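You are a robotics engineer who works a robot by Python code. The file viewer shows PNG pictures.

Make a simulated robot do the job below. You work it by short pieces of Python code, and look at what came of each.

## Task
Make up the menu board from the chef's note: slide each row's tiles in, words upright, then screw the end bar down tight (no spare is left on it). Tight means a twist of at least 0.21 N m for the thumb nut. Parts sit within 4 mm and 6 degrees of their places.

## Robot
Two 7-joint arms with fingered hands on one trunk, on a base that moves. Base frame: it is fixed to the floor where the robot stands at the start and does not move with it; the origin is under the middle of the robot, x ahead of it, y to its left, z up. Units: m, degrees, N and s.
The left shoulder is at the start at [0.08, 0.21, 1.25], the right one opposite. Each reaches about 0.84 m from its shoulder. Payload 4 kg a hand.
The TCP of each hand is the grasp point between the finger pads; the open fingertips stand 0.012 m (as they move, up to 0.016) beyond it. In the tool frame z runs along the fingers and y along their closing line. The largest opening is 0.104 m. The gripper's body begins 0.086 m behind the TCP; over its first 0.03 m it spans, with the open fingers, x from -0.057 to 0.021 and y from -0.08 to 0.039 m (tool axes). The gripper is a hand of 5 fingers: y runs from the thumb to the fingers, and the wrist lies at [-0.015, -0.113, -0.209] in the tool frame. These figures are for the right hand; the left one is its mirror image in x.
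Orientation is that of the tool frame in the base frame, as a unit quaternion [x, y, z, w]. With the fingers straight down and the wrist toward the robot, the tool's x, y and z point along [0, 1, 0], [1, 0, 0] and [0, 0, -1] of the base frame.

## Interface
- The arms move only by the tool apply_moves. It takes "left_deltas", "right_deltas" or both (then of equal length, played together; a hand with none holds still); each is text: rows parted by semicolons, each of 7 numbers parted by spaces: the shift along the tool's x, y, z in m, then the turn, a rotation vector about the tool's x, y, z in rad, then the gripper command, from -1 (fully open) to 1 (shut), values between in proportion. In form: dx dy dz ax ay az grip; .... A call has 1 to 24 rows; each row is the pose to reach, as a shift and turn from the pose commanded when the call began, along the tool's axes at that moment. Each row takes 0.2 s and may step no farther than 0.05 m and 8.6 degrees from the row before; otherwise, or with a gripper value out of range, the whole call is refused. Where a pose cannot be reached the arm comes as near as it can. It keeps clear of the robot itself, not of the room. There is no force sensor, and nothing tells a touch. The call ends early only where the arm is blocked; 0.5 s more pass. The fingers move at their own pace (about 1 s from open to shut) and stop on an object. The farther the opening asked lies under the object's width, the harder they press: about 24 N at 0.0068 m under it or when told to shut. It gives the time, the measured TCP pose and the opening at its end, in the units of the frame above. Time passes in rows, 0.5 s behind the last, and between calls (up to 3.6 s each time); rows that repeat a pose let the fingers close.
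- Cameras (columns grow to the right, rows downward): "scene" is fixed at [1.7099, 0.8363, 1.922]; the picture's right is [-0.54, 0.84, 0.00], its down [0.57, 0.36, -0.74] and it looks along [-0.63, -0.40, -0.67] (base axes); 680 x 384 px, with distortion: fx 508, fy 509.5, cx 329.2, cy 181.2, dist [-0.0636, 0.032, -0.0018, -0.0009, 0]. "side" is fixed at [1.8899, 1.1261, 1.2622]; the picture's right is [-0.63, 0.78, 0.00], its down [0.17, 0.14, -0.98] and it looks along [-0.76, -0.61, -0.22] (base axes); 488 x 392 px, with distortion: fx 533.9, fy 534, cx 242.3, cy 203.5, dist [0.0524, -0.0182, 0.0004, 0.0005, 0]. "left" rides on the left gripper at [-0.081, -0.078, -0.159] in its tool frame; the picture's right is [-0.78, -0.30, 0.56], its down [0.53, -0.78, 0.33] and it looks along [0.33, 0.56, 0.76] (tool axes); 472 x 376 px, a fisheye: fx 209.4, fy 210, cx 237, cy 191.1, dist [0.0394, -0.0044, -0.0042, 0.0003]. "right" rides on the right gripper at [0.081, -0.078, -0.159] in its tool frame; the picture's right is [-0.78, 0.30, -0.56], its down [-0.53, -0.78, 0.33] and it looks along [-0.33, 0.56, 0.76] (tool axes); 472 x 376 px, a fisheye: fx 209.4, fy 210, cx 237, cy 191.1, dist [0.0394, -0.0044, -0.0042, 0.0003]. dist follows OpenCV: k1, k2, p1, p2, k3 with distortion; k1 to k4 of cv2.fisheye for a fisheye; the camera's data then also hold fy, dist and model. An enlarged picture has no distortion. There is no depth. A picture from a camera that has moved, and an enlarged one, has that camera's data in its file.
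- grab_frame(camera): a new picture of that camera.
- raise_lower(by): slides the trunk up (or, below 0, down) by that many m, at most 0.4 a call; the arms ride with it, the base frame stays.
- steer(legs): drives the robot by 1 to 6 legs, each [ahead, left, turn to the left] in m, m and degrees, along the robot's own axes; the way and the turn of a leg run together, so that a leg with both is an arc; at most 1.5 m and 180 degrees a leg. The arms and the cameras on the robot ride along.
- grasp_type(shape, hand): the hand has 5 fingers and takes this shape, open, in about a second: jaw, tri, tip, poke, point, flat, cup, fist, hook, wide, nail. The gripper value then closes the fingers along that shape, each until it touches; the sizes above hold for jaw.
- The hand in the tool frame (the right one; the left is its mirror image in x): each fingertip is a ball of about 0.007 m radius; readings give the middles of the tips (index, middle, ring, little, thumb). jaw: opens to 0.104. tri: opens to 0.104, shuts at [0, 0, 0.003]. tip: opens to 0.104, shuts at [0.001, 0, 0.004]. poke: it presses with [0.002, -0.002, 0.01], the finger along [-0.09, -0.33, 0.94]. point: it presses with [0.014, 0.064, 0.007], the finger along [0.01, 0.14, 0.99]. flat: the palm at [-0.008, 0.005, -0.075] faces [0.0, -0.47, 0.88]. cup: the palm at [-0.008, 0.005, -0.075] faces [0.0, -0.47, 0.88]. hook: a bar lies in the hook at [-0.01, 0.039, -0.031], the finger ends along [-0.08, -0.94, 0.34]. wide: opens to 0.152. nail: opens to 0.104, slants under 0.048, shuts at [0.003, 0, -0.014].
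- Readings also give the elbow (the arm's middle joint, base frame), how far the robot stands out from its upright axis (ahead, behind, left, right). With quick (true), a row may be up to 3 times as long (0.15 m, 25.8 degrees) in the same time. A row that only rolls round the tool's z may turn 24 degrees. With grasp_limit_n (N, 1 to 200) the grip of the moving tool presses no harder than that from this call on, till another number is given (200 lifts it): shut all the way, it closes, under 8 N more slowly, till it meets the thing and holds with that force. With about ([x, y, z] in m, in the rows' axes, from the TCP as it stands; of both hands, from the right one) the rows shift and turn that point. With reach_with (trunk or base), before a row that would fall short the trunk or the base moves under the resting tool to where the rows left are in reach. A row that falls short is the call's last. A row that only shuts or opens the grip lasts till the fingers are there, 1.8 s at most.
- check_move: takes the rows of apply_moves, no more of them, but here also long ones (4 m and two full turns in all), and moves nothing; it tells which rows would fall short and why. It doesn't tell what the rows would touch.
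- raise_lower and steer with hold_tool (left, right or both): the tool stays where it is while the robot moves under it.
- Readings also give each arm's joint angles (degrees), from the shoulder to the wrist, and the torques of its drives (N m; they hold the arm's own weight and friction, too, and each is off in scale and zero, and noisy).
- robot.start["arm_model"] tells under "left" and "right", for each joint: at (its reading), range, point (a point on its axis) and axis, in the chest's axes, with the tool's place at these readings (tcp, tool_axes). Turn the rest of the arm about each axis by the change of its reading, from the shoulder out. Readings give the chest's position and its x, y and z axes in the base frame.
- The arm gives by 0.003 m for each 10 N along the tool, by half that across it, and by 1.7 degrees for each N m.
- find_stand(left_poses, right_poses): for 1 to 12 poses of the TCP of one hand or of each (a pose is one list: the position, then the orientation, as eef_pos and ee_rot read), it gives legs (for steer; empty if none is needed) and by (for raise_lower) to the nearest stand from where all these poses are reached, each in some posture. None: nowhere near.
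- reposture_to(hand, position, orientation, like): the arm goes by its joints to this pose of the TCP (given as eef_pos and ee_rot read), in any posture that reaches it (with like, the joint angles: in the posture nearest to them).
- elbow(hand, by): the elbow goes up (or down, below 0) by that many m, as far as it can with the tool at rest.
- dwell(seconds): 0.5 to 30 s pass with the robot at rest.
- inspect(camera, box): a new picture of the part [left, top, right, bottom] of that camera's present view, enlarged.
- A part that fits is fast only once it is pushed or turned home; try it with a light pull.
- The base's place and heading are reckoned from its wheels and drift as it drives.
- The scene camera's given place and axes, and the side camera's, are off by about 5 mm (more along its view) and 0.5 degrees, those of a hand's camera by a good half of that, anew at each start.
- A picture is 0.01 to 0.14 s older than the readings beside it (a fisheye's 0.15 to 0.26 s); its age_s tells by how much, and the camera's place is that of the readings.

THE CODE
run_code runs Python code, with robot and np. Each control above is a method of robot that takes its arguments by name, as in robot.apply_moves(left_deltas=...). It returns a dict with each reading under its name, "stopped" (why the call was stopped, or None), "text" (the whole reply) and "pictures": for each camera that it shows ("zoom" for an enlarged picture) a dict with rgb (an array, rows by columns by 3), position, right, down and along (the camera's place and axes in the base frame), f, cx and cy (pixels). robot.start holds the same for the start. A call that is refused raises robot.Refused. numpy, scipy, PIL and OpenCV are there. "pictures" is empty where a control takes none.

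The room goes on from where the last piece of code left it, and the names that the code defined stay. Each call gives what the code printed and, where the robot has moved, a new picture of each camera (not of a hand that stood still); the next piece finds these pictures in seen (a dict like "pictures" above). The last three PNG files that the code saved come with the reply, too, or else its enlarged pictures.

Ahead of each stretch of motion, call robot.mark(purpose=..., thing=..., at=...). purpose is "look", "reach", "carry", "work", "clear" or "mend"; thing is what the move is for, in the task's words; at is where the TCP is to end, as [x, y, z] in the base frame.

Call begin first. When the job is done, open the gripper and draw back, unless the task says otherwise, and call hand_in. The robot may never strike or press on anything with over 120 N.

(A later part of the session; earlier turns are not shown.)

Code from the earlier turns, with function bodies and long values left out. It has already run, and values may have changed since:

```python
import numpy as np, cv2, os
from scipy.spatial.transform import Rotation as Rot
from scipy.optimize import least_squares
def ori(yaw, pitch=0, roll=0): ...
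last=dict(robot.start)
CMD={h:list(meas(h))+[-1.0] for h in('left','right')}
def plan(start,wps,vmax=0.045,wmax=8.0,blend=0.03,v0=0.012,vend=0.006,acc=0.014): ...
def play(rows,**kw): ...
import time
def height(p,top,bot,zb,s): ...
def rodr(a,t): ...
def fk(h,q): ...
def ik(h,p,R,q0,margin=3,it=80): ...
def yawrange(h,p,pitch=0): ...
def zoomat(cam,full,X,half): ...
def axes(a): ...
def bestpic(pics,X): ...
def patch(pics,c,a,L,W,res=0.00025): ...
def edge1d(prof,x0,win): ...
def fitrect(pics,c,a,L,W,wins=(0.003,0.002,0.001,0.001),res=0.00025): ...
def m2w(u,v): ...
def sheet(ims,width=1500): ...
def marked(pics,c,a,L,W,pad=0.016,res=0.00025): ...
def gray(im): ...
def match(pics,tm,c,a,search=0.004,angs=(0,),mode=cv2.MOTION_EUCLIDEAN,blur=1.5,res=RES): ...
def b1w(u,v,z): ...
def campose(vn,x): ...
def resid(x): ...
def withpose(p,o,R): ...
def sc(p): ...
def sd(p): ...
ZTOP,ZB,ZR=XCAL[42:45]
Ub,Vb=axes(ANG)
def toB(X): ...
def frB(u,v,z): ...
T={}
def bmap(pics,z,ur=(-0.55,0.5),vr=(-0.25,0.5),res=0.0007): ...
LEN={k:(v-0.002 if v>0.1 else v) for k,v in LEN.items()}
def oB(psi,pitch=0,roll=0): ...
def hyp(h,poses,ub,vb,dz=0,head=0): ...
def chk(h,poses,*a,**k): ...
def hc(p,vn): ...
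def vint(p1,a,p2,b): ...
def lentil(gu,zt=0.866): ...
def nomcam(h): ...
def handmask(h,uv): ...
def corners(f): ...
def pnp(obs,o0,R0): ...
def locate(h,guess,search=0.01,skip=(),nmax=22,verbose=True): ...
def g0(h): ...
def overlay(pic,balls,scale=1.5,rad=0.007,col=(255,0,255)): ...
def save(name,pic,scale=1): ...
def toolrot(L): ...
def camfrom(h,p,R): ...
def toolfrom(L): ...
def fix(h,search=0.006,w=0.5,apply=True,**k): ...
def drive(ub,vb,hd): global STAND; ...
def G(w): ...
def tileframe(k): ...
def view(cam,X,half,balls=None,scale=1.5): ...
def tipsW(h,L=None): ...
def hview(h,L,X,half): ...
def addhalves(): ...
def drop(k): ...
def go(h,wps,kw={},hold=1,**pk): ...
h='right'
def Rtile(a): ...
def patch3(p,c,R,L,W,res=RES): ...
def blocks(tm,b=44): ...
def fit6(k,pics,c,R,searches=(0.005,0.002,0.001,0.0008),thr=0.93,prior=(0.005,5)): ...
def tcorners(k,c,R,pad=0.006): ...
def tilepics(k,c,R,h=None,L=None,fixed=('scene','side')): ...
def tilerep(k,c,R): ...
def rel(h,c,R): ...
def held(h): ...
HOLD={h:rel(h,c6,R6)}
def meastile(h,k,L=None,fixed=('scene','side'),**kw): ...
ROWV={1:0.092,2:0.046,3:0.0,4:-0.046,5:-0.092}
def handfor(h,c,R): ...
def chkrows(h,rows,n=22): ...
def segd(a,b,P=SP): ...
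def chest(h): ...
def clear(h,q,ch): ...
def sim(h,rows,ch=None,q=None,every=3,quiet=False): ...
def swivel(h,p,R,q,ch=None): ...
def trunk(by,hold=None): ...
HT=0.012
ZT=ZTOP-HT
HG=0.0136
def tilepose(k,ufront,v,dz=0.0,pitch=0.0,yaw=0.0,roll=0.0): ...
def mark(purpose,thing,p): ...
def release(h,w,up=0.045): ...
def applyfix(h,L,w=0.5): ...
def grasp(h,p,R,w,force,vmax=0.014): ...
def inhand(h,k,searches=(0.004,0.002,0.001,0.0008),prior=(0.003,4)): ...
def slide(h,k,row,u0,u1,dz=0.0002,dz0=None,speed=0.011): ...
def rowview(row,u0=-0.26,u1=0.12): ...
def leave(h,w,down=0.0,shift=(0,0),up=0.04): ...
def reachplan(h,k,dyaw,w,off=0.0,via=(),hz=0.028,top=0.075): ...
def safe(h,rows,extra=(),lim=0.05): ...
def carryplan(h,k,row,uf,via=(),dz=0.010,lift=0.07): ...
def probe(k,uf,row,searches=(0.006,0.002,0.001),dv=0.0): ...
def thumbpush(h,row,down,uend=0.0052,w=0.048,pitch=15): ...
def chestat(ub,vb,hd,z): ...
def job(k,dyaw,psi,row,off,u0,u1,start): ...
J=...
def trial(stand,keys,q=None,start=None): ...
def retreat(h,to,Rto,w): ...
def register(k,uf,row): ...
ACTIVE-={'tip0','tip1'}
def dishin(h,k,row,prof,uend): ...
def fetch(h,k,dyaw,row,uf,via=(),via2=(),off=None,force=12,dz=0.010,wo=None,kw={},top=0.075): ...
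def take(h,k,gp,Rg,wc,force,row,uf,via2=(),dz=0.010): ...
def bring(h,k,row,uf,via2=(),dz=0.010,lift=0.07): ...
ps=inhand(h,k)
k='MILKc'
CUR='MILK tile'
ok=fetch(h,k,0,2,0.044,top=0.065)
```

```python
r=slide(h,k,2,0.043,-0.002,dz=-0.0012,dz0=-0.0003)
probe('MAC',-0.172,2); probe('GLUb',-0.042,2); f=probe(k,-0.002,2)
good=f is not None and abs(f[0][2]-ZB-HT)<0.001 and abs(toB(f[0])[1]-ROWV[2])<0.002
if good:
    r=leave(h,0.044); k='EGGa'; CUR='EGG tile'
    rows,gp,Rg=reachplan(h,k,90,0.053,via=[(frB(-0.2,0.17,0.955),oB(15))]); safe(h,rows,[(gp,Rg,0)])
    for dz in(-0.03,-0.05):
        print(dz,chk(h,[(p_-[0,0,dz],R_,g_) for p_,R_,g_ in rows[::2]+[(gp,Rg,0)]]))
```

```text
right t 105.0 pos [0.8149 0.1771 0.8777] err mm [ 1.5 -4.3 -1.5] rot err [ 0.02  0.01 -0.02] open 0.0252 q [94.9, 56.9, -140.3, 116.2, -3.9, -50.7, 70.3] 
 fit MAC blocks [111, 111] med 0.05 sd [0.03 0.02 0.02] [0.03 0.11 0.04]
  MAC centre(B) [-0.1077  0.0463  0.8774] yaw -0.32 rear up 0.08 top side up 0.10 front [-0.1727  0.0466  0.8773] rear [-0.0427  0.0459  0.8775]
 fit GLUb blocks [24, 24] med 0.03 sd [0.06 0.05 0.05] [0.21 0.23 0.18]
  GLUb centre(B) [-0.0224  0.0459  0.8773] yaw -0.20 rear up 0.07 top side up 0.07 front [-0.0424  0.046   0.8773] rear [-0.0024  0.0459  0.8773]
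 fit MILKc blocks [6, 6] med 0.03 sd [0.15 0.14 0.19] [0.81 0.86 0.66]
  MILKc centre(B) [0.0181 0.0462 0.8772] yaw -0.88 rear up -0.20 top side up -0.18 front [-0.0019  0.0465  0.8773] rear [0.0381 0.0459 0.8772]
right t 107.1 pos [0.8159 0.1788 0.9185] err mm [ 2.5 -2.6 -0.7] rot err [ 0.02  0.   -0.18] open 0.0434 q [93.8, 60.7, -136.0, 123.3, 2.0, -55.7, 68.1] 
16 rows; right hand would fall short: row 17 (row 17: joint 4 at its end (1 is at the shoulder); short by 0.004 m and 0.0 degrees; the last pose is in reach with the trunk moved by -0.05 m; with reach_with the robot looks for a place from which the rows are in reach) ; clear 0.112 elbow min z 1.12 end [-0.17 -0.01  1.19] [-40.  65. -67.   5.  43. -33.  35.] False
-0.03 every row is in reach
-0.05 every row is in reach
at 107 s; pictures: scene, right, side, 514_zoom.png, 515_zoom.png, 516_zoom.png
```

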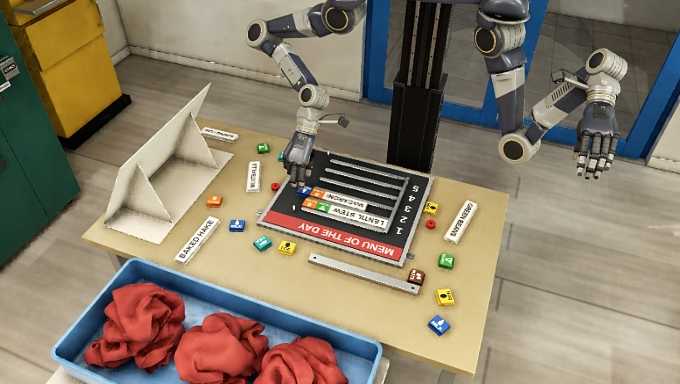

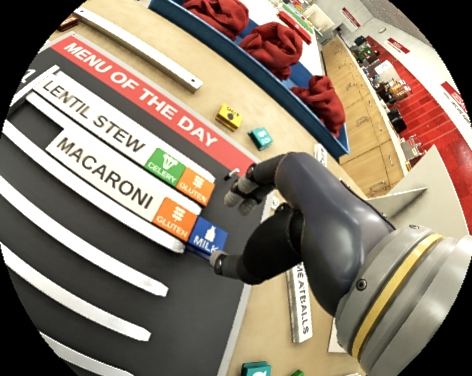

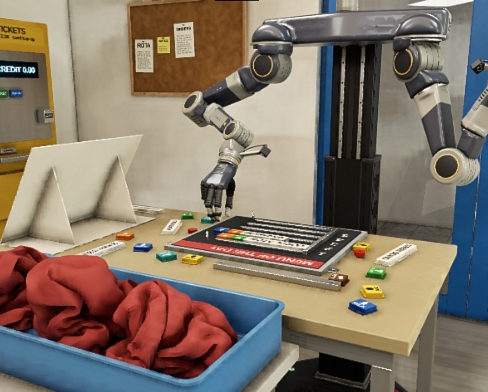

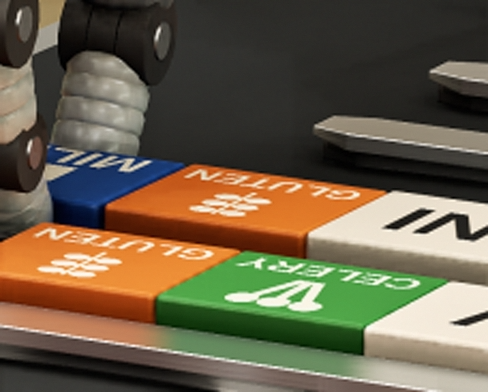

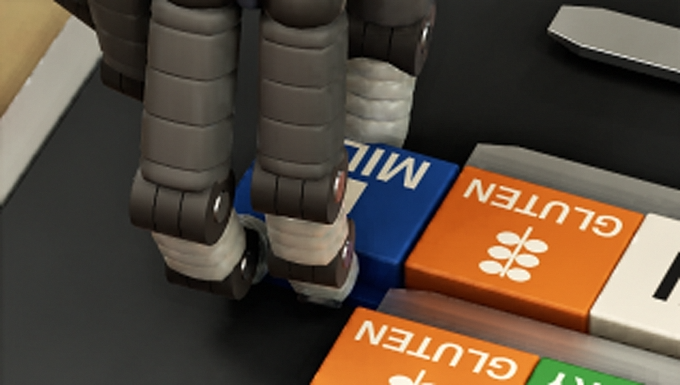

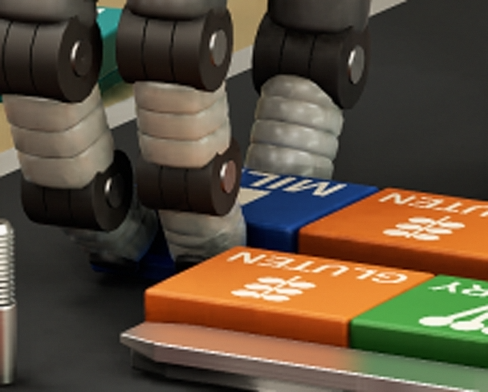

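```python
wps=[(frB(-0.2,0.17,0.96),oB(15),G(0.053)),(gp+[0,0,0.073],Rg,None)]
rows=plan(CMD[h],wps,vmax=0.047,wmax=8.3,blend=0.06,v0=0.025,vend=0.005)
if safe(h,rows):
    mark('reach',CUR,gp); r=play({h:rows}); trunk(-0.045); L=fix(h)
    save('p',sheet([overlay(hview(h,L,L['p'],50),tipsW(h)),overlay(view('side',L['p'],0.06),tipsW(h))]))
```

```text
13 rows; every row is in reach ; clear 0.112 elbow min z 1.12 end [-0.13  0.02  1.2 ] [-30.  67. -70.  27.  39. -48.  41.] True
right t 111.1 pos [0.9364 0.6809 0.9354] err mm [ 6.2 -3.7 -2.6] rot err [-0.2  -0.16 -0.38] open 0.0515 q [-29.5, 67.2, -70.0, 26.7, 38.1, -47.6, 41.4] 
chest 1.3211 [0.4228, 0.3344, 1.2754] None
left t 112.2 pos [0.6669 0.8499 1.1251] err mm [-2.5 -3.2 -1.3] rot err [0.17 0.03 0.23] open 0.1039 q [54.7, 33.8, 17.0, 119.0, 49.7, -116.2, -33.4] 
right t 112.2 pos [0.9364 0.6797 0.8909] err mm [ 6.2 -4.9 -2.1] rot err [-0.2  -0.16 -0.38] open 0.0515 q [-29.0, 67.6, -72.1, 27.3, 39.5, -47.6, 42.1] 
too few ['CELa', 'EGGa'] ['CELa', 'EGGa']
Traceback (most recent call last):
  File "code62", line 6, in <module>
    save('p',sheet([overlay(hview(h,L,L['p'],50),tipsW(h)),overlay(view('side',L['p'],0.06),tipsW(h))]))
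                                      ~^^^^^
TypeError: 'NoneType' object is not subscriptable
at 112 s; pictures: scene, right, left, side, 526_zoom.png, 527_zoom.png
```

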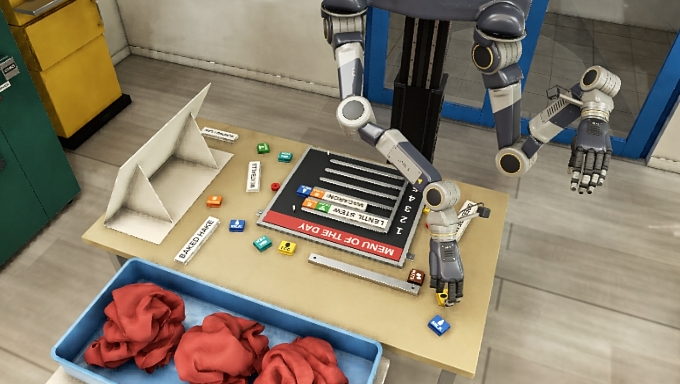

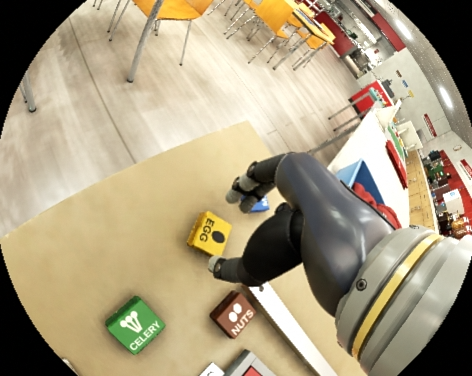

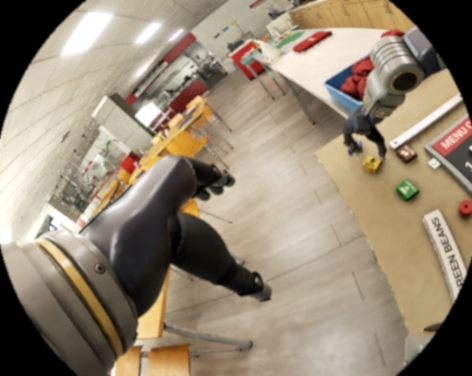

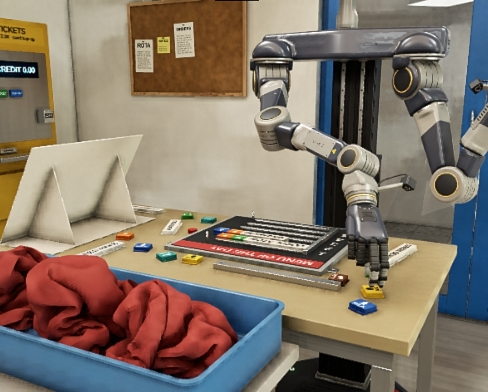

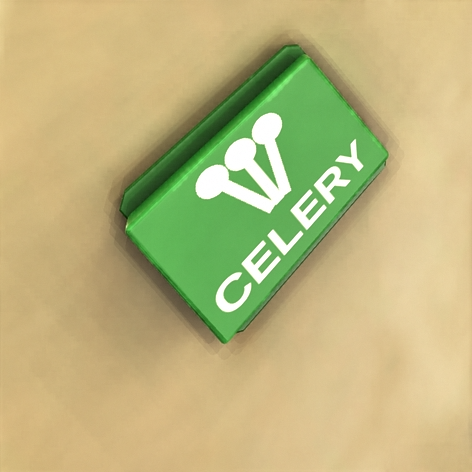

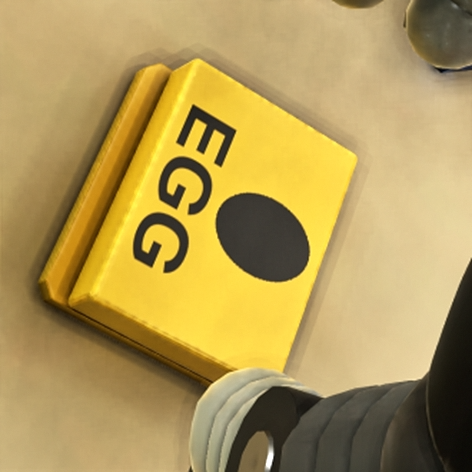

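```python
def handmask(h,uv):
    u,v=uv
    if h=='left': u=472-u
    poly=np.array([(223,197),(232,180),(250,162),(290,149),(330,166),(400,216),(472,226),(472,376),(335,376),(330,315),(303,267),(252,288),(211,277),(207,257),(240,252),(255,223),(272,208),(245,215)],np.float32)
    return cv2.pointPolygonTest(poly,(float(u),float(v)),True)>-1
PRI=[0.02,0.008]
def pnp(obs,o0,R0):
    def res(x):
        R=R0@Rot.from_rotvec(x[3:]).as_matrix().T; o=o0+x[:3]; r=[]
        for X,d in obs:
            c=R@(X-o); n=np.linalg.norm(c); r.append((c/n-d)*n/0.0002)
        return np.r_[np.concatenate(r),x[:3]/PRI[0],x[3:]/PRI[1]]
    s=least_squares(res,np.zeros(6),loss='soft_l1',x_scale=1e-3); x=s.x
    e=np.linalg.norm(s.fun[:-6].reshape(-1,3),axis=1)*0.2
    return o0+x[:3],R0@Rot.from_rotvec(x[3:]).as_matrix().T,e,np.sqrt(np.diag(np.linalg.inv(s.jac.T@s.jac)))
L=fix(h)
save('p',sheet([overlay(hview(h,L,L['p'],50),tipsW(h)),overlay(view('side',L['p'],0.06),tipsW(h))]))
```

```text
too few ['CELa', 'NUTS'] ['CELa', 'NUTS']
Traceback (most recent call last):
  File "code63", line 18, in <module>
    save('p',sheet([overlay(hview(h,L,L['p'],50),tipsW(h)),overlay(view('side',L['p'],0.06),tipsW(h))]))
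                                      ~^^^^^
TypeError: 'NoneType' object is not subscriptable
at 112 s; pictures: 530_zoom.png, 531_zoom.png
```

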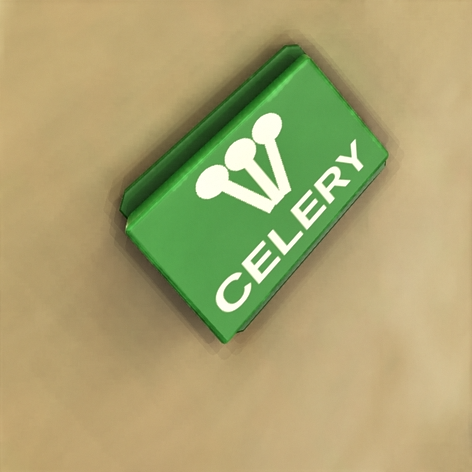

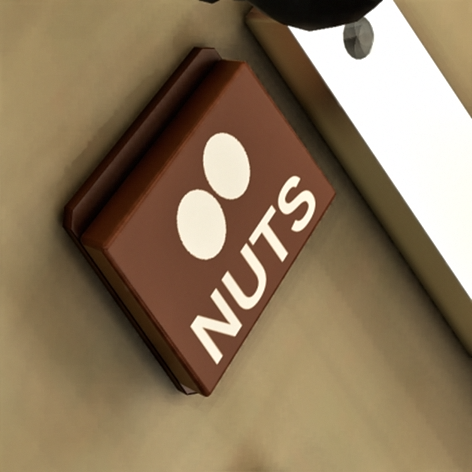

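```python
HP=np.array([(223,197),(232,180),(250,162),(290,149),(330,166),(400,216),(472,226),(472,376),(335,376),(330,315),(303,267),(252,288),(211,277),(207,257),(240,252),(255,223),(272,208),(245,215)],np.float32)
def handmask(h,uv):
    u,v=uv
    if h=='left': u=472-u
    return cv2.pointPolygonTest(HP,(float(u),float(v)),True)>4
L=fix(h)
save('p',sheet([overlay(hview(h,L,L['p'],50),tipsW(h)),overlay(view('side',L['p'],0.06),tipsW(h))]))
```

```text
right n 3 rms 0.05 worst NUTS 0.05 sd mm [1.55 1.1  0.86]
 TCP(B) [-0.4505  0.2589  0.8928] minus cmd (u,v,z mm) [ 1.1  2.4 -0.2] rot [ 0.07 -0.31 -0.01]
at 112 s; pictures: p_29.png
```

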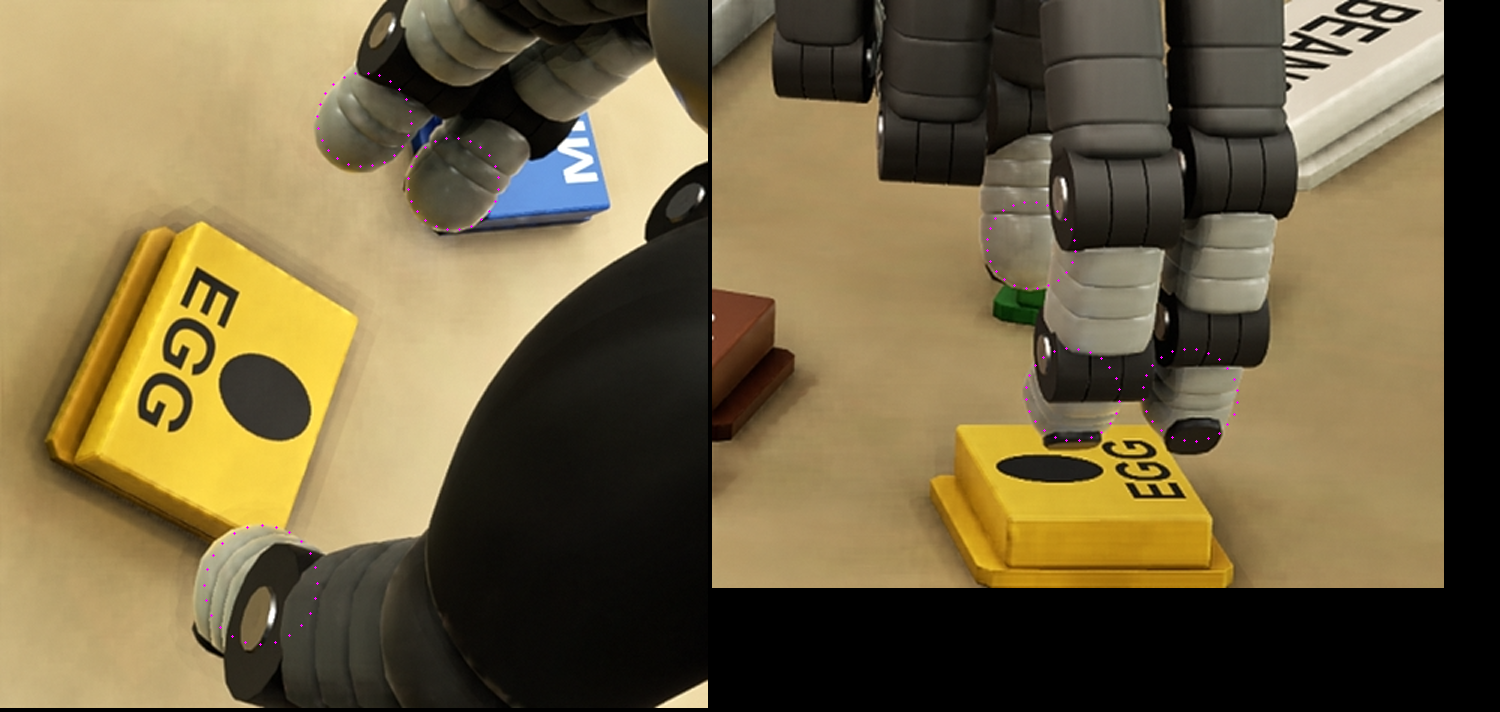

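```python
r=grasp(h,gp,Rg,0.030,12); drop(k); HOLD[h]=rel(h,T[k][0],Rtile(T[k][1])); ps=inhand(h,k)
if 0.032<r['right_opening']<0.042:
    mark('carry',CUR,frB(0.075,0.046,0.89)); trunk(0.075)
    ph,Rh=handfor(h,*tilepose(k,0.055,ROWV[2],0.012))
    rows=plan(CMD[h],[(frB(-0.2,0.16,0.955),oB(58),None),(ph+[0,0,0.05],Rh,None),(ph,Rh,None,0.018)],vmax=0.047,wmax=8.3,blend=0.045,v0=0.015,vend=0.003)
    ex=[handfor(h,*tilepose(k,u_,ROWV[2]))+(0,) for u_ in(0.05,0.012)]+[(frB(0.02,0.046,ZB+0.022),oB(90,15),0),(frB(-0.025,0.046,ZB+0.022),oB(90,15),0)]
    if safe(h,rows,ex,lim=0.035):
        r=play({h:rows+[rows[-1]]*3}); L=fix(h); ps=inhand(h,k)
        save('p',sheet([overlay(view('side',frB(0.07,0.046,ZB+0.015),0.07),tipsW(h)),overlay(ps[0],[],1.2)]))
```

```text
right t 114.2 pos [0.934  0.6817 0.8619] err mm [ 3.8 -2.9 -3.1] rot err [-0.2  -0.16 -0.38] open 0.0363 q [-32.5, 66.0, -71.1, 20.6, 39.6, -42.9, 41.0] 
[[0.008, 0.0247, 0.0039], [-0.008, 0.0243, 0.0032]] [-0.0005, -0.0252, 0.0032]
 fit EGGa blocks [17] med 0.02 sd [0.63 0.07 0.91] [0.72 0.76 0.34]
  EGGa centre(B) [-0.4511  0.2575  0.8639] yaw -62.77 rear up -0.11 top side up -0.30 front [-0.4603  0.2752  0.8639] rear [-0.442   0.2397  0.8638]
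  in hand [-0.9  0.6  1.1]
chest 1.2754 [0.4231, 0.3341, 1.3496] None
left t 115.6 pos [0.6679 0.8495 1.1984] err mm [-1.5 -3.6 -3. ] rot err [0.14 0.03 0.39] open 0.1039 q [54.6, 33.6, 17.1, 119.1, 49.6, -116.1, -33.5] 
right t 115.6 pos [0.9329 0.6814 0.9361] err mm [ 2.7 -3.2 -3.9] rot err [-0.2  -0.16 -0.38] open 0.0363 q [-32.2, 66.0, -72.0, 21.2, 40.0, -43.0, 41.4] 
17 rows; every row is in reach ; clear 0.083 elbow min z 1.16 end [ 0.23 -0.21  1.16] [  83.   49. -111.   81.  107.  -64.  -99.] True
right t 120.6 pos [0.8219 0.1237 0.8865] err mm [ 0.7 -3.4 -3.9] rot err [-0.04  0.07 -0.17] open 0.0363 q [86.0, 59.2, -112.7, 83.4, 99.8, -64.4, -95.1] 
right n 10 rms 0.16 worst tip4 0.22 sd mm [0.28 0.15 0.2 ]
 TCP(B) [0.0757 0.0435 0.8893] minus cmd (u,v,z mm) [ 0.2 -1.6 -1.2] rot [ 0.1  -0.04 -0.04]
 fit EGGa blocks [17] med 0.02 sd [0.34 0.52 0.89] [0.75 0.73 0.34]
  EGGa centre(B) [0.0756 0.0449 0.8883] yaw 0.42 rear up 0.33 top side up 0.12 front [0.0556 0.0447 0.8881] rear [0.0956 0.045  0.8884]
  in hand [-1.4  0.1  1. ]
at 121 s; pictures: scene, right, left, side, p_30.png
```

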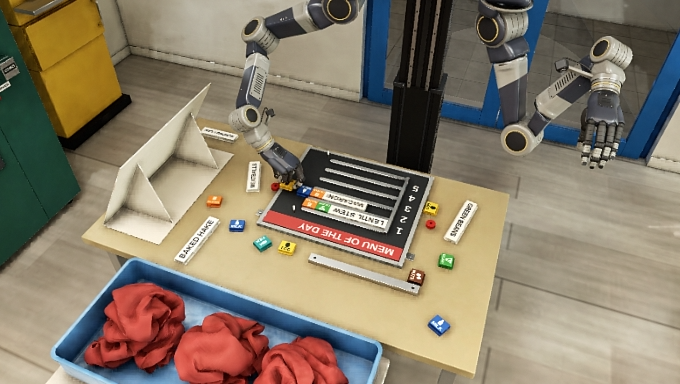

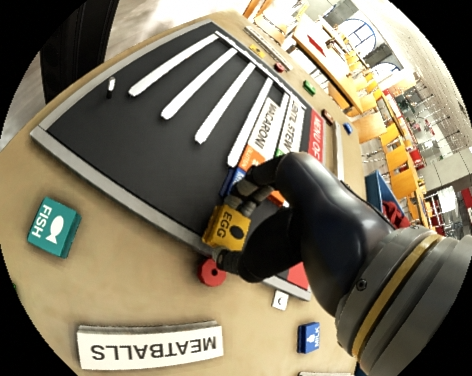

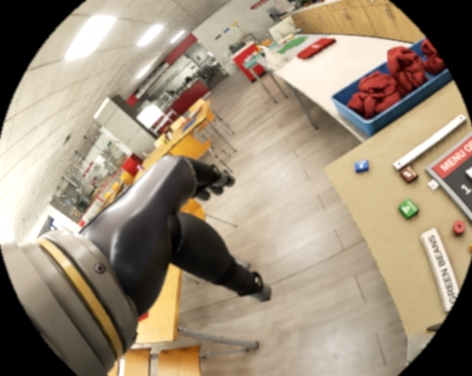

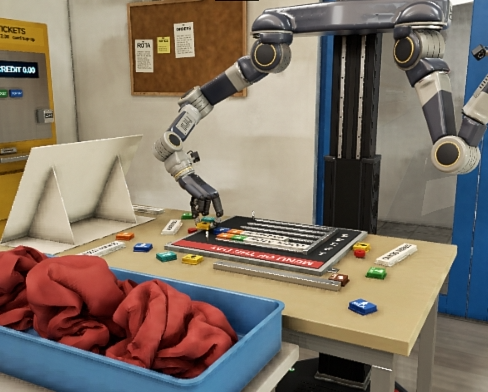

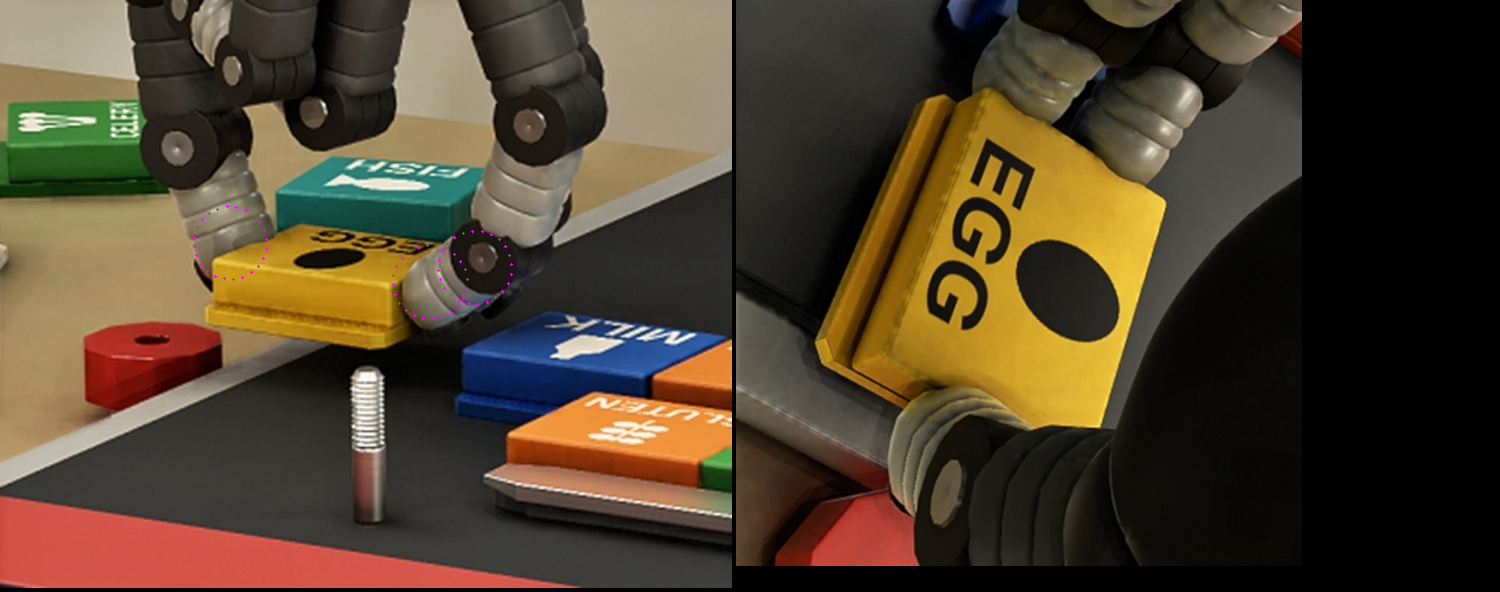

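```python
def slideprof(h,k,row,prof):
    wps=[handfor(h,*tilepose(k,u_,ROWV[row],dz))+(None,sp) for u_,dz,sp in prof]
    mark('work','slide %s into row %d'%(CUR,row),wps[-1][0])
    return go(h,wps,hold=0,v0=0.004,vend=0.003,acc=0.003,blend=0.002)
r=slideprof(h,k,2,[(0.055,0.003,0.007),(0.044,0.0022,0.008),(0.036,-0.0006,0.008),(0.013,-0.0008,0.009)])
probe('MAC',-0.2135,2); probe('MILKc',-0.044,2); f=probe(k,0.013,2); ps=inhand(h,k)
L=fix(h,apply=False)
save('p',sheet([overlay(view('side',frB(0.02,0.046,ZB+0.012),0.06),tipsW(h)),overlay(ps[0],[],1.2)]))
```

```text
right t 122.5 pos [0.8144 0.1661 0.8761] err mm [ 1.7 -2.6 -1.5] rot err [ 0.46  0.14 -0.54] open 0.0338 q [83.2, 56.4, -114.8, 85.6, 96.8, -59.8, -89.5] 
 fit MAC blocks [111, 111] med 0.13 sd [0.04 0.03 0.02] [0.04 0.11 0.05]
  MAC centre(B) [-0.1524  0.0464  0.8776] yaw 0.59 rear up 0.04 top side up 0.13 front [-0.2174  0.0458  0.8775] rear [-0.0874  0.0471  0.8776]
 fit MILKc blocks [18, 20] med 0.05 sd [0.08 0.06 0.06] [0.25 0.29 0.24]
  MILKc centre(B) [-0.0275  0.0464  0.8773] yaw 0.52 rear up -0.07 top side up -0.12 front [-0.0475  0.0462  0.8773] rear [-0.0075  0.0466  0.8773]
 fit EGGa blocks [1, 16] med 0.03 sd [0.29 0.25 0.12] [0.33 0.4  0.35]
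  EGGa centre(B) [0.0321 0.0459 0.8774] yaw -1.21 rear up -0.03 top side up 0.01 front [0.0121 0.0463 0.8774] rear [0.0521 0.0455 0.8774]
 fit EGGa blocks [17] med 0.03 sd [0.35 0.54 0.92] [0.76 0.75 0.34]
  EGGa centre(B) [0.0336 0.0457 0.8762] yaw -0.99 rear up 0.16 top side up 0.06 front [0.0136 0.0461 0.8762] rear [0.0536 0.0454 0.8763]
  in hand [-1.2 -0.5  1.3]
right n 7 rms 0.10 worst LENTIL_f 0.15 sd mm [0.32 0.18 0.41]
 TCP(B) [0.0336 0.0445 0.8785] minus cmd (u,v,z mm) [ 0.5 -0.   1. ] rot [-0.03  0.35 -0.18]
at 123 s; pictures: scene, right, side, p_31.png
```

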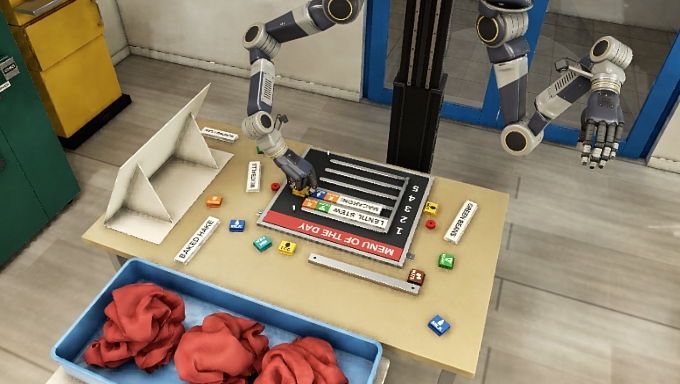

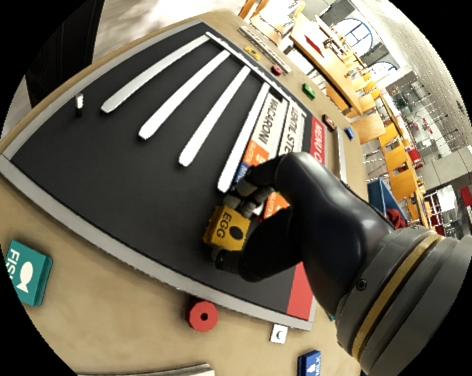

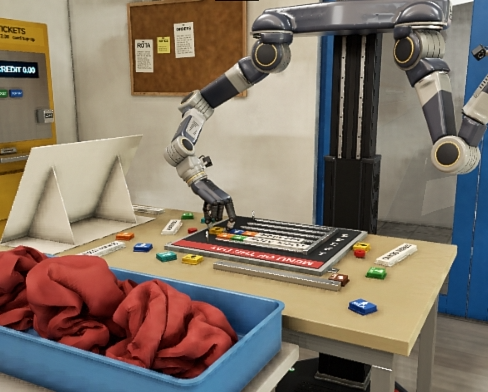

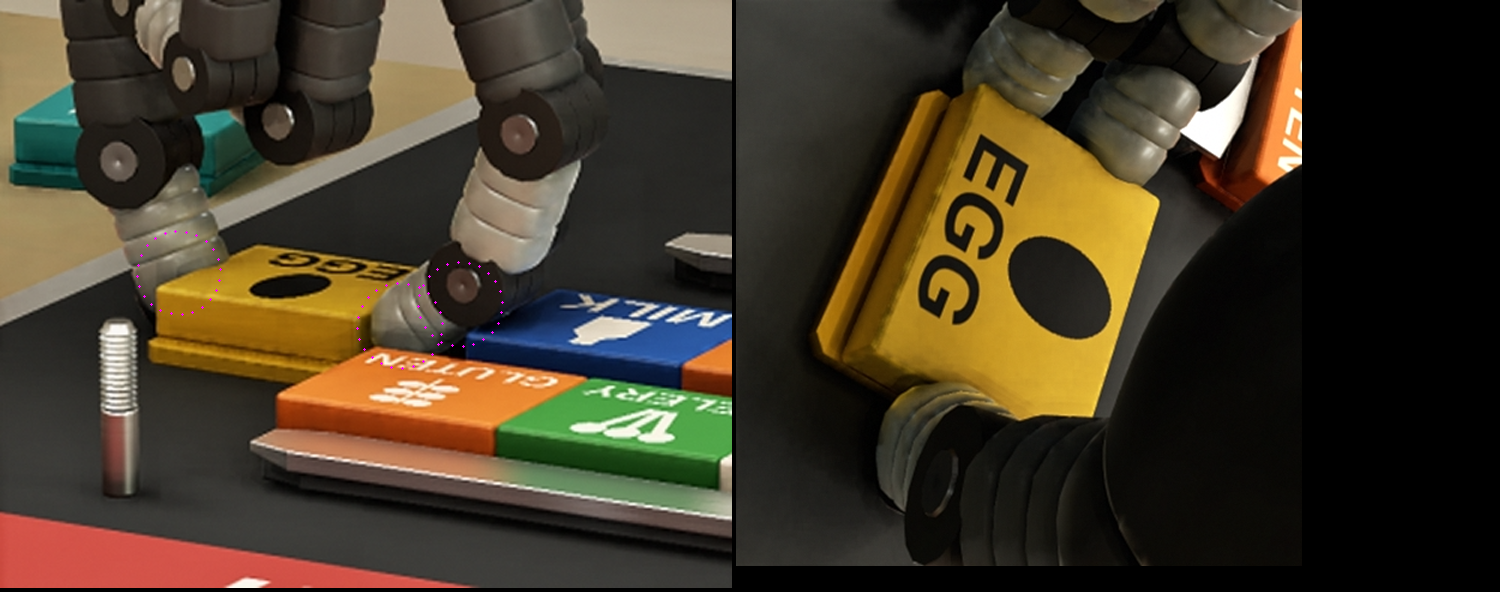

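```python
r=thumbpush(h,2,0.0002)
probe('MAC',-0.2485,2); probe('MILKc',-0.079,2); probe(k,-0.039,2)
save('p',sheet([overlay(view('side',frB(-0.005,0.046,ZB+0.015),0.065),tipsW(h)),rowview(2)]))
```

```text
thumb from [0.0648 0.0446 0.8742] 15
right t 126.7 pos [0.8061 0.2201 0.8835] err mm [ 2.8 -5.6 -1.9] rot err [-0.47  0.1  -0.48] open 0.0489 q [83.5, 49.0, -111.9, 81.3, 105.9, -63.5, -98.1] 
 fit MAC blocks [111, 111] med 0.06 sd [0.03 0.02 0.02] [0.04 0.11 0.04]
  MAC centre(B) [-0.1836  0.0466  0.8774] yaw 0.17 rear up 0.07 top side up 0.13 front [-0.2486  0.0464  0.8773] rear [-0.1186  0.0468  0.8775]
 fit MILKc blocks [3, 16] med 0.05 sd [0.2  0.15 0.08] [0.49 0.39 0.46]
  MILKc centre(B) [-0.0589  0.0455  0.8773] yaw -0.11 rear up -0.07 top side up -0.33 front [-0.0789  0.0456  0.8773] rear [-0.0389  0.0455  0.8773]
 fit EGGa blocks [4, 18] med 0.02 sd [0.14 0.12 0.08] [0.28 0.34 0.28]
  EGGa centre(B) [-0.0186  0.0455  0.8774] yaw 0.09 rear up 0.13 top side up 0.04 front [-0.0386  0.0455  0.8773] rear [0.0014 0.0456 0.8774]
at 127 s; pictures: scene, right, side, p_32.png
```

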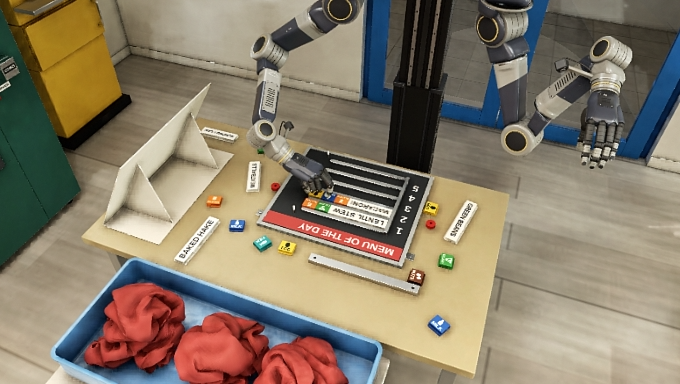

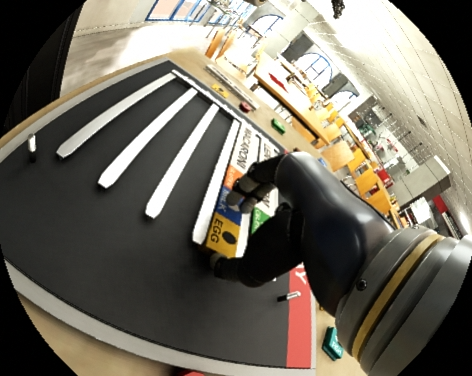

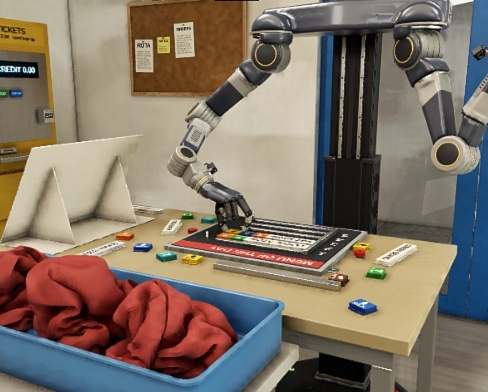

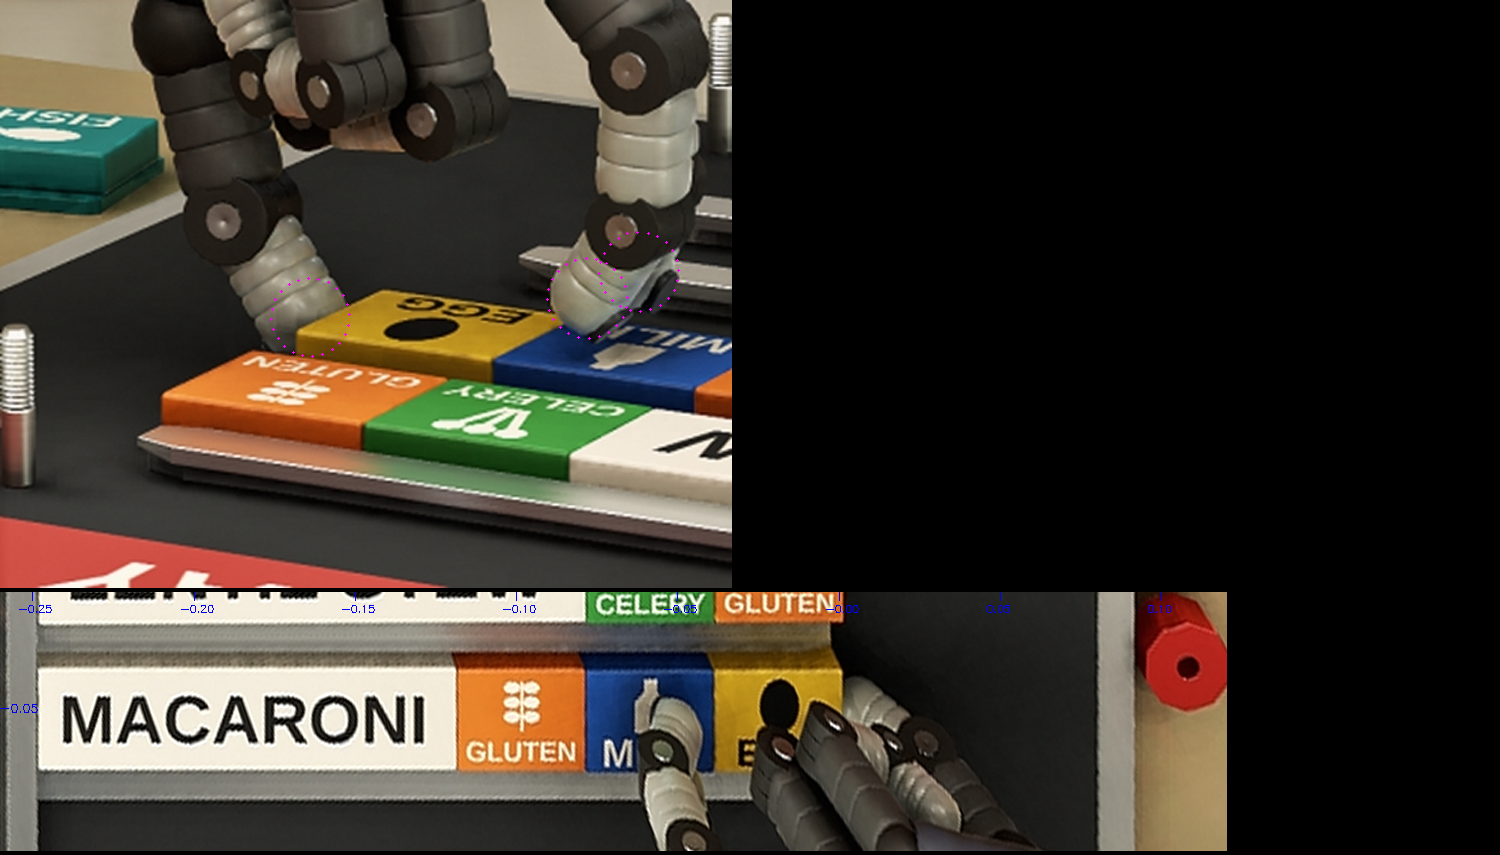

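```python
ACTIVE-={'tip2'}
k='HAKE'; CUR='BAKED HAKE tile'
c,a,u,v=tileframe(k); gp=np.r_[(c+u*0.056)[:2],ZT+HG]; Rg=ori(a)
p,R,g=CMD[h]
wps=[(p+Ub*0.008+[0,0,0.004],R,None,0.008),(p+Ub*0.012+[0,0,0.045],R,None),(frB(0.09,0.17,0.965),oB(0),G(0.044)),(gp+[0,0,0.075],Rg,None),(gp+[0,0,0.028],Rg,None,0.02)]
rows=plan(CMD[h],wps,vmax=0.045,wmax=8.4,blend=0.03,v0=0.004,vend=0.003)
car=plan((gp,Rg,0),[(gp+[0,0,0.08],None,None),(frB(0.148,0,0.94),oB(0),None),(frB(0.148,0,0.88),None,None),(frB(0.021,0,0.88),None,None)],blend=0.01)
safe(h,rows,[(gp,Rg,0)]); o=sim(h,rows+[(gp,Rg,0)]+car,every=4)
print(chk(h,rows[3::3]+[(gp,Rg,0)]+car[1::2]+[car[-1]]))
```

```text
29 rows; right hand would fall short: row 19 (row 19: joint 4 at its end (1 is at the shoulder); short by 0.015 m and 206.0 degrees; another posture of the arm reaches the last pose; with reach_with the robot looks for a place from which the rows are in reach) ; clear 0.081 elbow min z 1.13 end [ 0.13 -0.04  1.16] [ 32.  51. -63.  34.  10. -78. 105.] True
0 True clear 0.111 elbow [ 0.23 -0.21  1.16] [  84.   50. -111.   81.  107.  -65.  -99.]
4 True clear 0.104 elbow [ 0.25 -0.23  1.18] [  90.   55. -110.   91.  105.  -59.  -82.]
8 True clear 0.113 elbow [ 0.27 -0.24  1.21] [  92.   60. -113.   98.   87.  -38.  -41.]
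12 True clear 0.128 elbow [ 0.25 -0.23  1.19] [  88.   56. -107.  102.   43.  -46.   18.]
16 True clear 0.135 elbow [ 0.22 -0.19  1.14] [ 78.  46. -94.  97.  19. -66.  49.]
20 True clear 0.132 elbow [ 0.19 -0.13  1.14] [ 61.  45. -79.  82.   8. -81.  75.]
24 True clear 0.111 elbow [ 0.16 -0.06  1.16] [ 41.  52. -65.  55.   9. -90.  97.]
28 True clear 0.089 elbow [ 0.14 -0.04  1.16] [ 35.  52. -64.  41.   9. -83. 103.]
32 True clear 0.107 elbow [ 0.16 -0.05  1.16] [ 41.  53. -64.  54.   9. -91.  99.]
36 True clear 0.142 elbow [ 0.18 -0.19  1.11] [ 76.  38. -85.  91.   3. -83.  72.]
40 True clear 0.148 elbow [ 0.26 -0.3   1.21] [ 104.   60. -121.  111.   16.  -55.   65.]
44 False clear 0.145 elbow [ 0.29 -0.3   1.32] [ 104.   82. -144.  113.    2.  -22.   74.]
48 False clear 0.193 elbow [ 0.25 -0.29  1.2 ] [ 104.   57. -144.  115.    1.  -45.   60.]
49 False clear 0.198 elbow [ 0.25 -0.29  1.19] [ 104.   54. -144.  115.    1.  -48.   59.]
right hand would fall short: row 9, 12 (row 9: joint 4 at its end (1 is at the shoulder); short by 0.025 m and 213.0 degrees; another posture of the arm reaches the last pose; with reach_with the robot looks for a place from which the rows are in reach)
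at 127 s; pictures: scene, side
```

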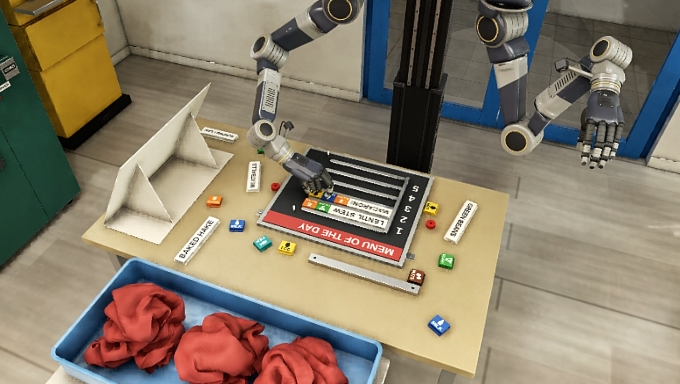

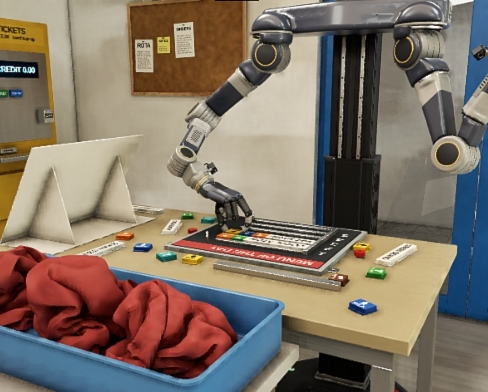

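```python
def torows(p0,R0,poses):
    rows=[]; prev=np.zeros(3)
    for p,R,g in poses:
        d=R0.inv().apply(np.array(p)-p0); a=(R0.inv()*R).as_rotvec(); n=np.linalg.norm(a)
        if n>1e-6:
            alt=a*(n-2*np.pi)/n
            if np.linalg.norm(alt-prev)<np.linalg.norm(a-prev): a=alt
        prev=a; rows.append(' '.join('%.5f'%x for x in list(d)+list(a))+' %.4f'%g)
    return '; '.join(rows)
J['FISHa']=('FISHa',0,0,3,0,0.085,0.02); J['CELc90']=('CELc',90,90,4,0,0.09,0.03); J['EGGb4']=('EGGb',-90,-90,4,0,0.09,0.03)
def trial(stand,keys,q=None,start=None,quiet=False):
    ch=chestat(*stand); q=np.array(last['right_joint angles']) if q is None else q; start=start or (frB(0.0,0.05,0.93),90); out=[]; nb=0
    q,_=ik('right',ch[1].inv().apply(start[0]-ch[0]),ch[1].inv()*oB(start[1]),q,it=200)
    for kk in keys:
        rows,start=job(*J[kk],start); o=sim('right',rows,ch,q,quiet=True); q=o[-1][2]
        bad=[i for i,x_ in enumerate(o) if not x_[3]]; nb+=bool(bad)
        out.append('%s%s c%.2f z%.2f J1=%d'%(kk,'!%d-%d/%d'%(bad[0],bad[-1],len(o)) if bad else '',min(x_[0] for x_ in o),min(x_[1][2] for x_ in o),max(x_[2][0] for x_ in o)))
    if not quiet: print(stand,' | '.join(out))
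    return q,start,nb,' | '.join(out)
t0=time.time(); res=[]
for ub in(-0.2,-0.14):
  for vb in(-0.33,-0.36,-0.39):
    for hd in(-12,-4):
      for z in(1.22,1.27):
        q_,s_,nb,tx=trial((ub,vb,hd,z),['HAKE','FISHa','CELa','MEAT','EGGc','CELc','GLUc'],quiet=True); res.append((nb,(ub,vb,hd,z),tx))
for x_ in sorted(res)[:12]: print(x_)
print(time.time()-t0)
```

```text
(1, (-0.2, -0.39, -4, 1.22), 'HAKE!23-24/43 c0.09 z1.09 J1=89 | FISHa c0.08 z1.11 J1=81 | CELa c0.10 z1.09 J1=58 | MEAT c0.09 z1.19 J1=81 | EGGc c0.08 z1.15 J1=79 | CELc c0.12 z1.16 J1=104 | GLUc c0.08 z1.13 J1=85')
(1, (-0.2, -0.36, -12, 1.22), 'HAKE!23-24/43 c0.09 z1.08 J1=81 | FISHa c0.08 z1.10 J1=73 | CELa c0.10 z1.09 J1=49 | MEAT c0.09 z1.19 J1=72 | EGGc c0.08 z1.15 J1=70 | CELc c0.12 z1.08 J1=104 | GLUc c0.08 z1.07 J1=77')
(1, (-0.2, -0.36, -4, 1.22), 'HAKE c0.08 z1.06 J1=97 | FISHa c0.07 z1.07 J1=90 | CELa!29-30/31 c0.09 z1.04 J1=65 | MEAT c0.09 z1.19 J1=86 | EGGc c0.08 z1.14 J1=84 | CELc c0.12 z1.18 J1=104 | GLUc c0.07 z1.17 J1=89')
(1, (-0.2, -0.36, -4, 1.27), 'HAKE c0.09 z1.07 J1=100 | FISHa c0.08 z1.07 J1=97 | CELa!30-30/31 c0.10 z1.00 J1=79 | MEAT c0.09 z1.20 J1=82 | EGGc c0.08 z1.15 J1=82 | CELc c0.12 z1.19 J1=104 | GLUc c0.08 z1.17 J1=86')
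(1, (-0.2, -0.33, -12, 1.22), 'HAKE c0.07 z1.05 J1=89 | FISHa c0.07 z1.06 J1=82 | CELa!29-30/31 c0.09 z1.03 J1=55 | MEAT c0.09 z1.18 J1=76 | EGGc c0.07 z1.14 J1=75 | CELc c0.12 z1.13 J1=104 | GLUc c0.06 z1.12 J1=82')
(2, (-0.2, -0.39, -4, 1.27), 'HAKE!22-25/43 c0.09 z1.09 J1=91 | FISHa c0.09 z1.10 J1=85 | CELa c0.11 z1.06 J1=65 | MEAT c0.09 z1.21 J1=76 | EGGc!11-12/40 c0.08 z1.18 J1=76 | CELc c0.12 z1.16 J1=104 | GLUc c0.08 z1.15 J1=84')
(2, (-0.2, -0.36, -12, 1.27), 'HAKE!22-25/43 c0.09 z1.08 J1=83 | FISHa c0.09 z1.09 J1=77 | CELa c0.11 z1.06 J1=56 | MEAT c0.09 z1.21 J1=66 | EGGc!11-12/40 c0.08 z1.18 J1=67 | CELc c0.12 z1.11 J1=104 | GLUc c0.08 z1.09 J1=78')
(2, (-0.2, -0.33, -12, 1.27), 'HAKE c0.09 z1.06 J1=92 | FISHa c0.08 z1.05 J1=90 | CELa c0.22 z0.97 J1=71 | MEAT c0.09 z0.97 J1=-49 | EGGc c0.10 z0.97 J1=78 | CELc!4-6/33 c0.12 z0.97 J1=104 | GLUc!4-16/38 c0.08 z0.99 J1=104')
(2, (-0.14, -0.39, -4, 1.22), 'HAKE c0.05 z1.07 J1=82 | FISHa c0.04 z1.08 J1=71 | CELa!10-30/31 c0.08 z1.08 J1=43 | MEAT c0.08 z1.19 J1=67 | EGGc!10-13/40 c0.06 z1.16 J1=72 | CELc c0.09 z1.06 J1=104 | GLUc c0.06 z1.06 J1=81')
(2, (-0.14, -0.36, -12, 1.22), 'HAKE c0.05 z1.06 J1=74 | FISHa c0.04 z1.07 J1=61 | CELa!10-30/31 c0.08 z1.07 J1=33 | MEAT c0.07 z1.19 J1=57 | EGGc!10-13/40 c0.06 z1.16 J1=63 | CELc c0.09 z1.03 J1=97 | GLUc c0.07 z1.02 J1=71')
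(2, (-0.14, -0.36, -4, 1.27), 'HAKE c0.06 z1.04 J1=95 | FISHa c0.04 z1.02 J1=91 | CELa!10-30/31 c0.08 z0.98 J1=67 | MEAT!0-0/22 c0.09 z1.16 J1=73 | EGGc c0.06 z1.10 J1=77 | CELc c0.09 z1.12 J1=104 | GLUc c0.05 z1.10 J1=85')
(2, (-0.14, -0.33, -12, 1.27), 'HAKE c0.05 z1.03 J1=87 | FISHa c0.04 z1.01 J1=84 | CELa!10-30/31 c0.08 z0.98 J1=61 | MEAT!0-0/22 c0.08 z1.15 J1=63 | EGGc c0.05 z1.11 J1=68 | CELc c0.09 z1.08 J1=104 | GLUc c0.07 z1.05 J1=81')
32.935317277908325
at 127 s; pictures: none, as the robot has not moved
```

```python
for st in[(-0.2,-0.37,-3,1.245),(-0.2,-0.375,-4,1.235),(-0.2,-0.37,-4,1.25),(-0.21,-0.37,-5,1.24)]:
    trial(st,['HAKE','FISHa','CELa','MEAT','EGGc','CELc','GLUc'])
```

```text
(-0.2, -0.37, -3, 1.245) HAKE c0.09 z1.07 J1=97 | FISHa c0.08 z1.08 J1=92 | CELa!30-30/31 c0.10 z1.03 J1=69 | MEAT c0.09 z1.21 J1=82 | EGGc c0.08 z1.16 J1=83 | CELc c0.12 z1.19 J1=104 | GLUc c0.08 z1.18 J1=88
(-0.2, -0.375, -4, 1.235) HAKE c0.09 z1.07 J1=94 | FISHa c0.08 z1.09 J1=87 | CELa!30-30/31 c0.10 z1.06 J1=63 | MEAT c0.09 z1.20 J1=81 | EGGc c0.08 z1.16 J1=81 | CELc c0.12 z1.17 J1=104 | GLUc c0.08 z1.16 J1=86
(-0.2, -0.37, -4, 1.25) HAKE c0.09 z1.07 J1=96 | FISHa c0.08 z1.08 J1=90 | CELa!30-30/31 c0.10 z1.04 J1=68 | MEAT c0.09 z1.21 J1=80 | EGGc c0.08 z1.16 J1=81 | CELc c0.12 z1.18 J1=104 | GLUc c0.08 z1.16 J1=86
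(-0.21, -0.37, -5, 1.24) HAKE c0.09 z1.08 J1=94 | FISHa c0.09 z1.09 J1=88 | CELa c0.10 z1.05 J1=66 | MEAT c0.09 z1.21 J1=81 | EGGc c0.08 z1.16 J1=80 | CELc c0.12 z1.18 J1=104 | GLUc c0.08 z1.16 J1=86
at 127 s; pictures: none, as the robot has not moved
```

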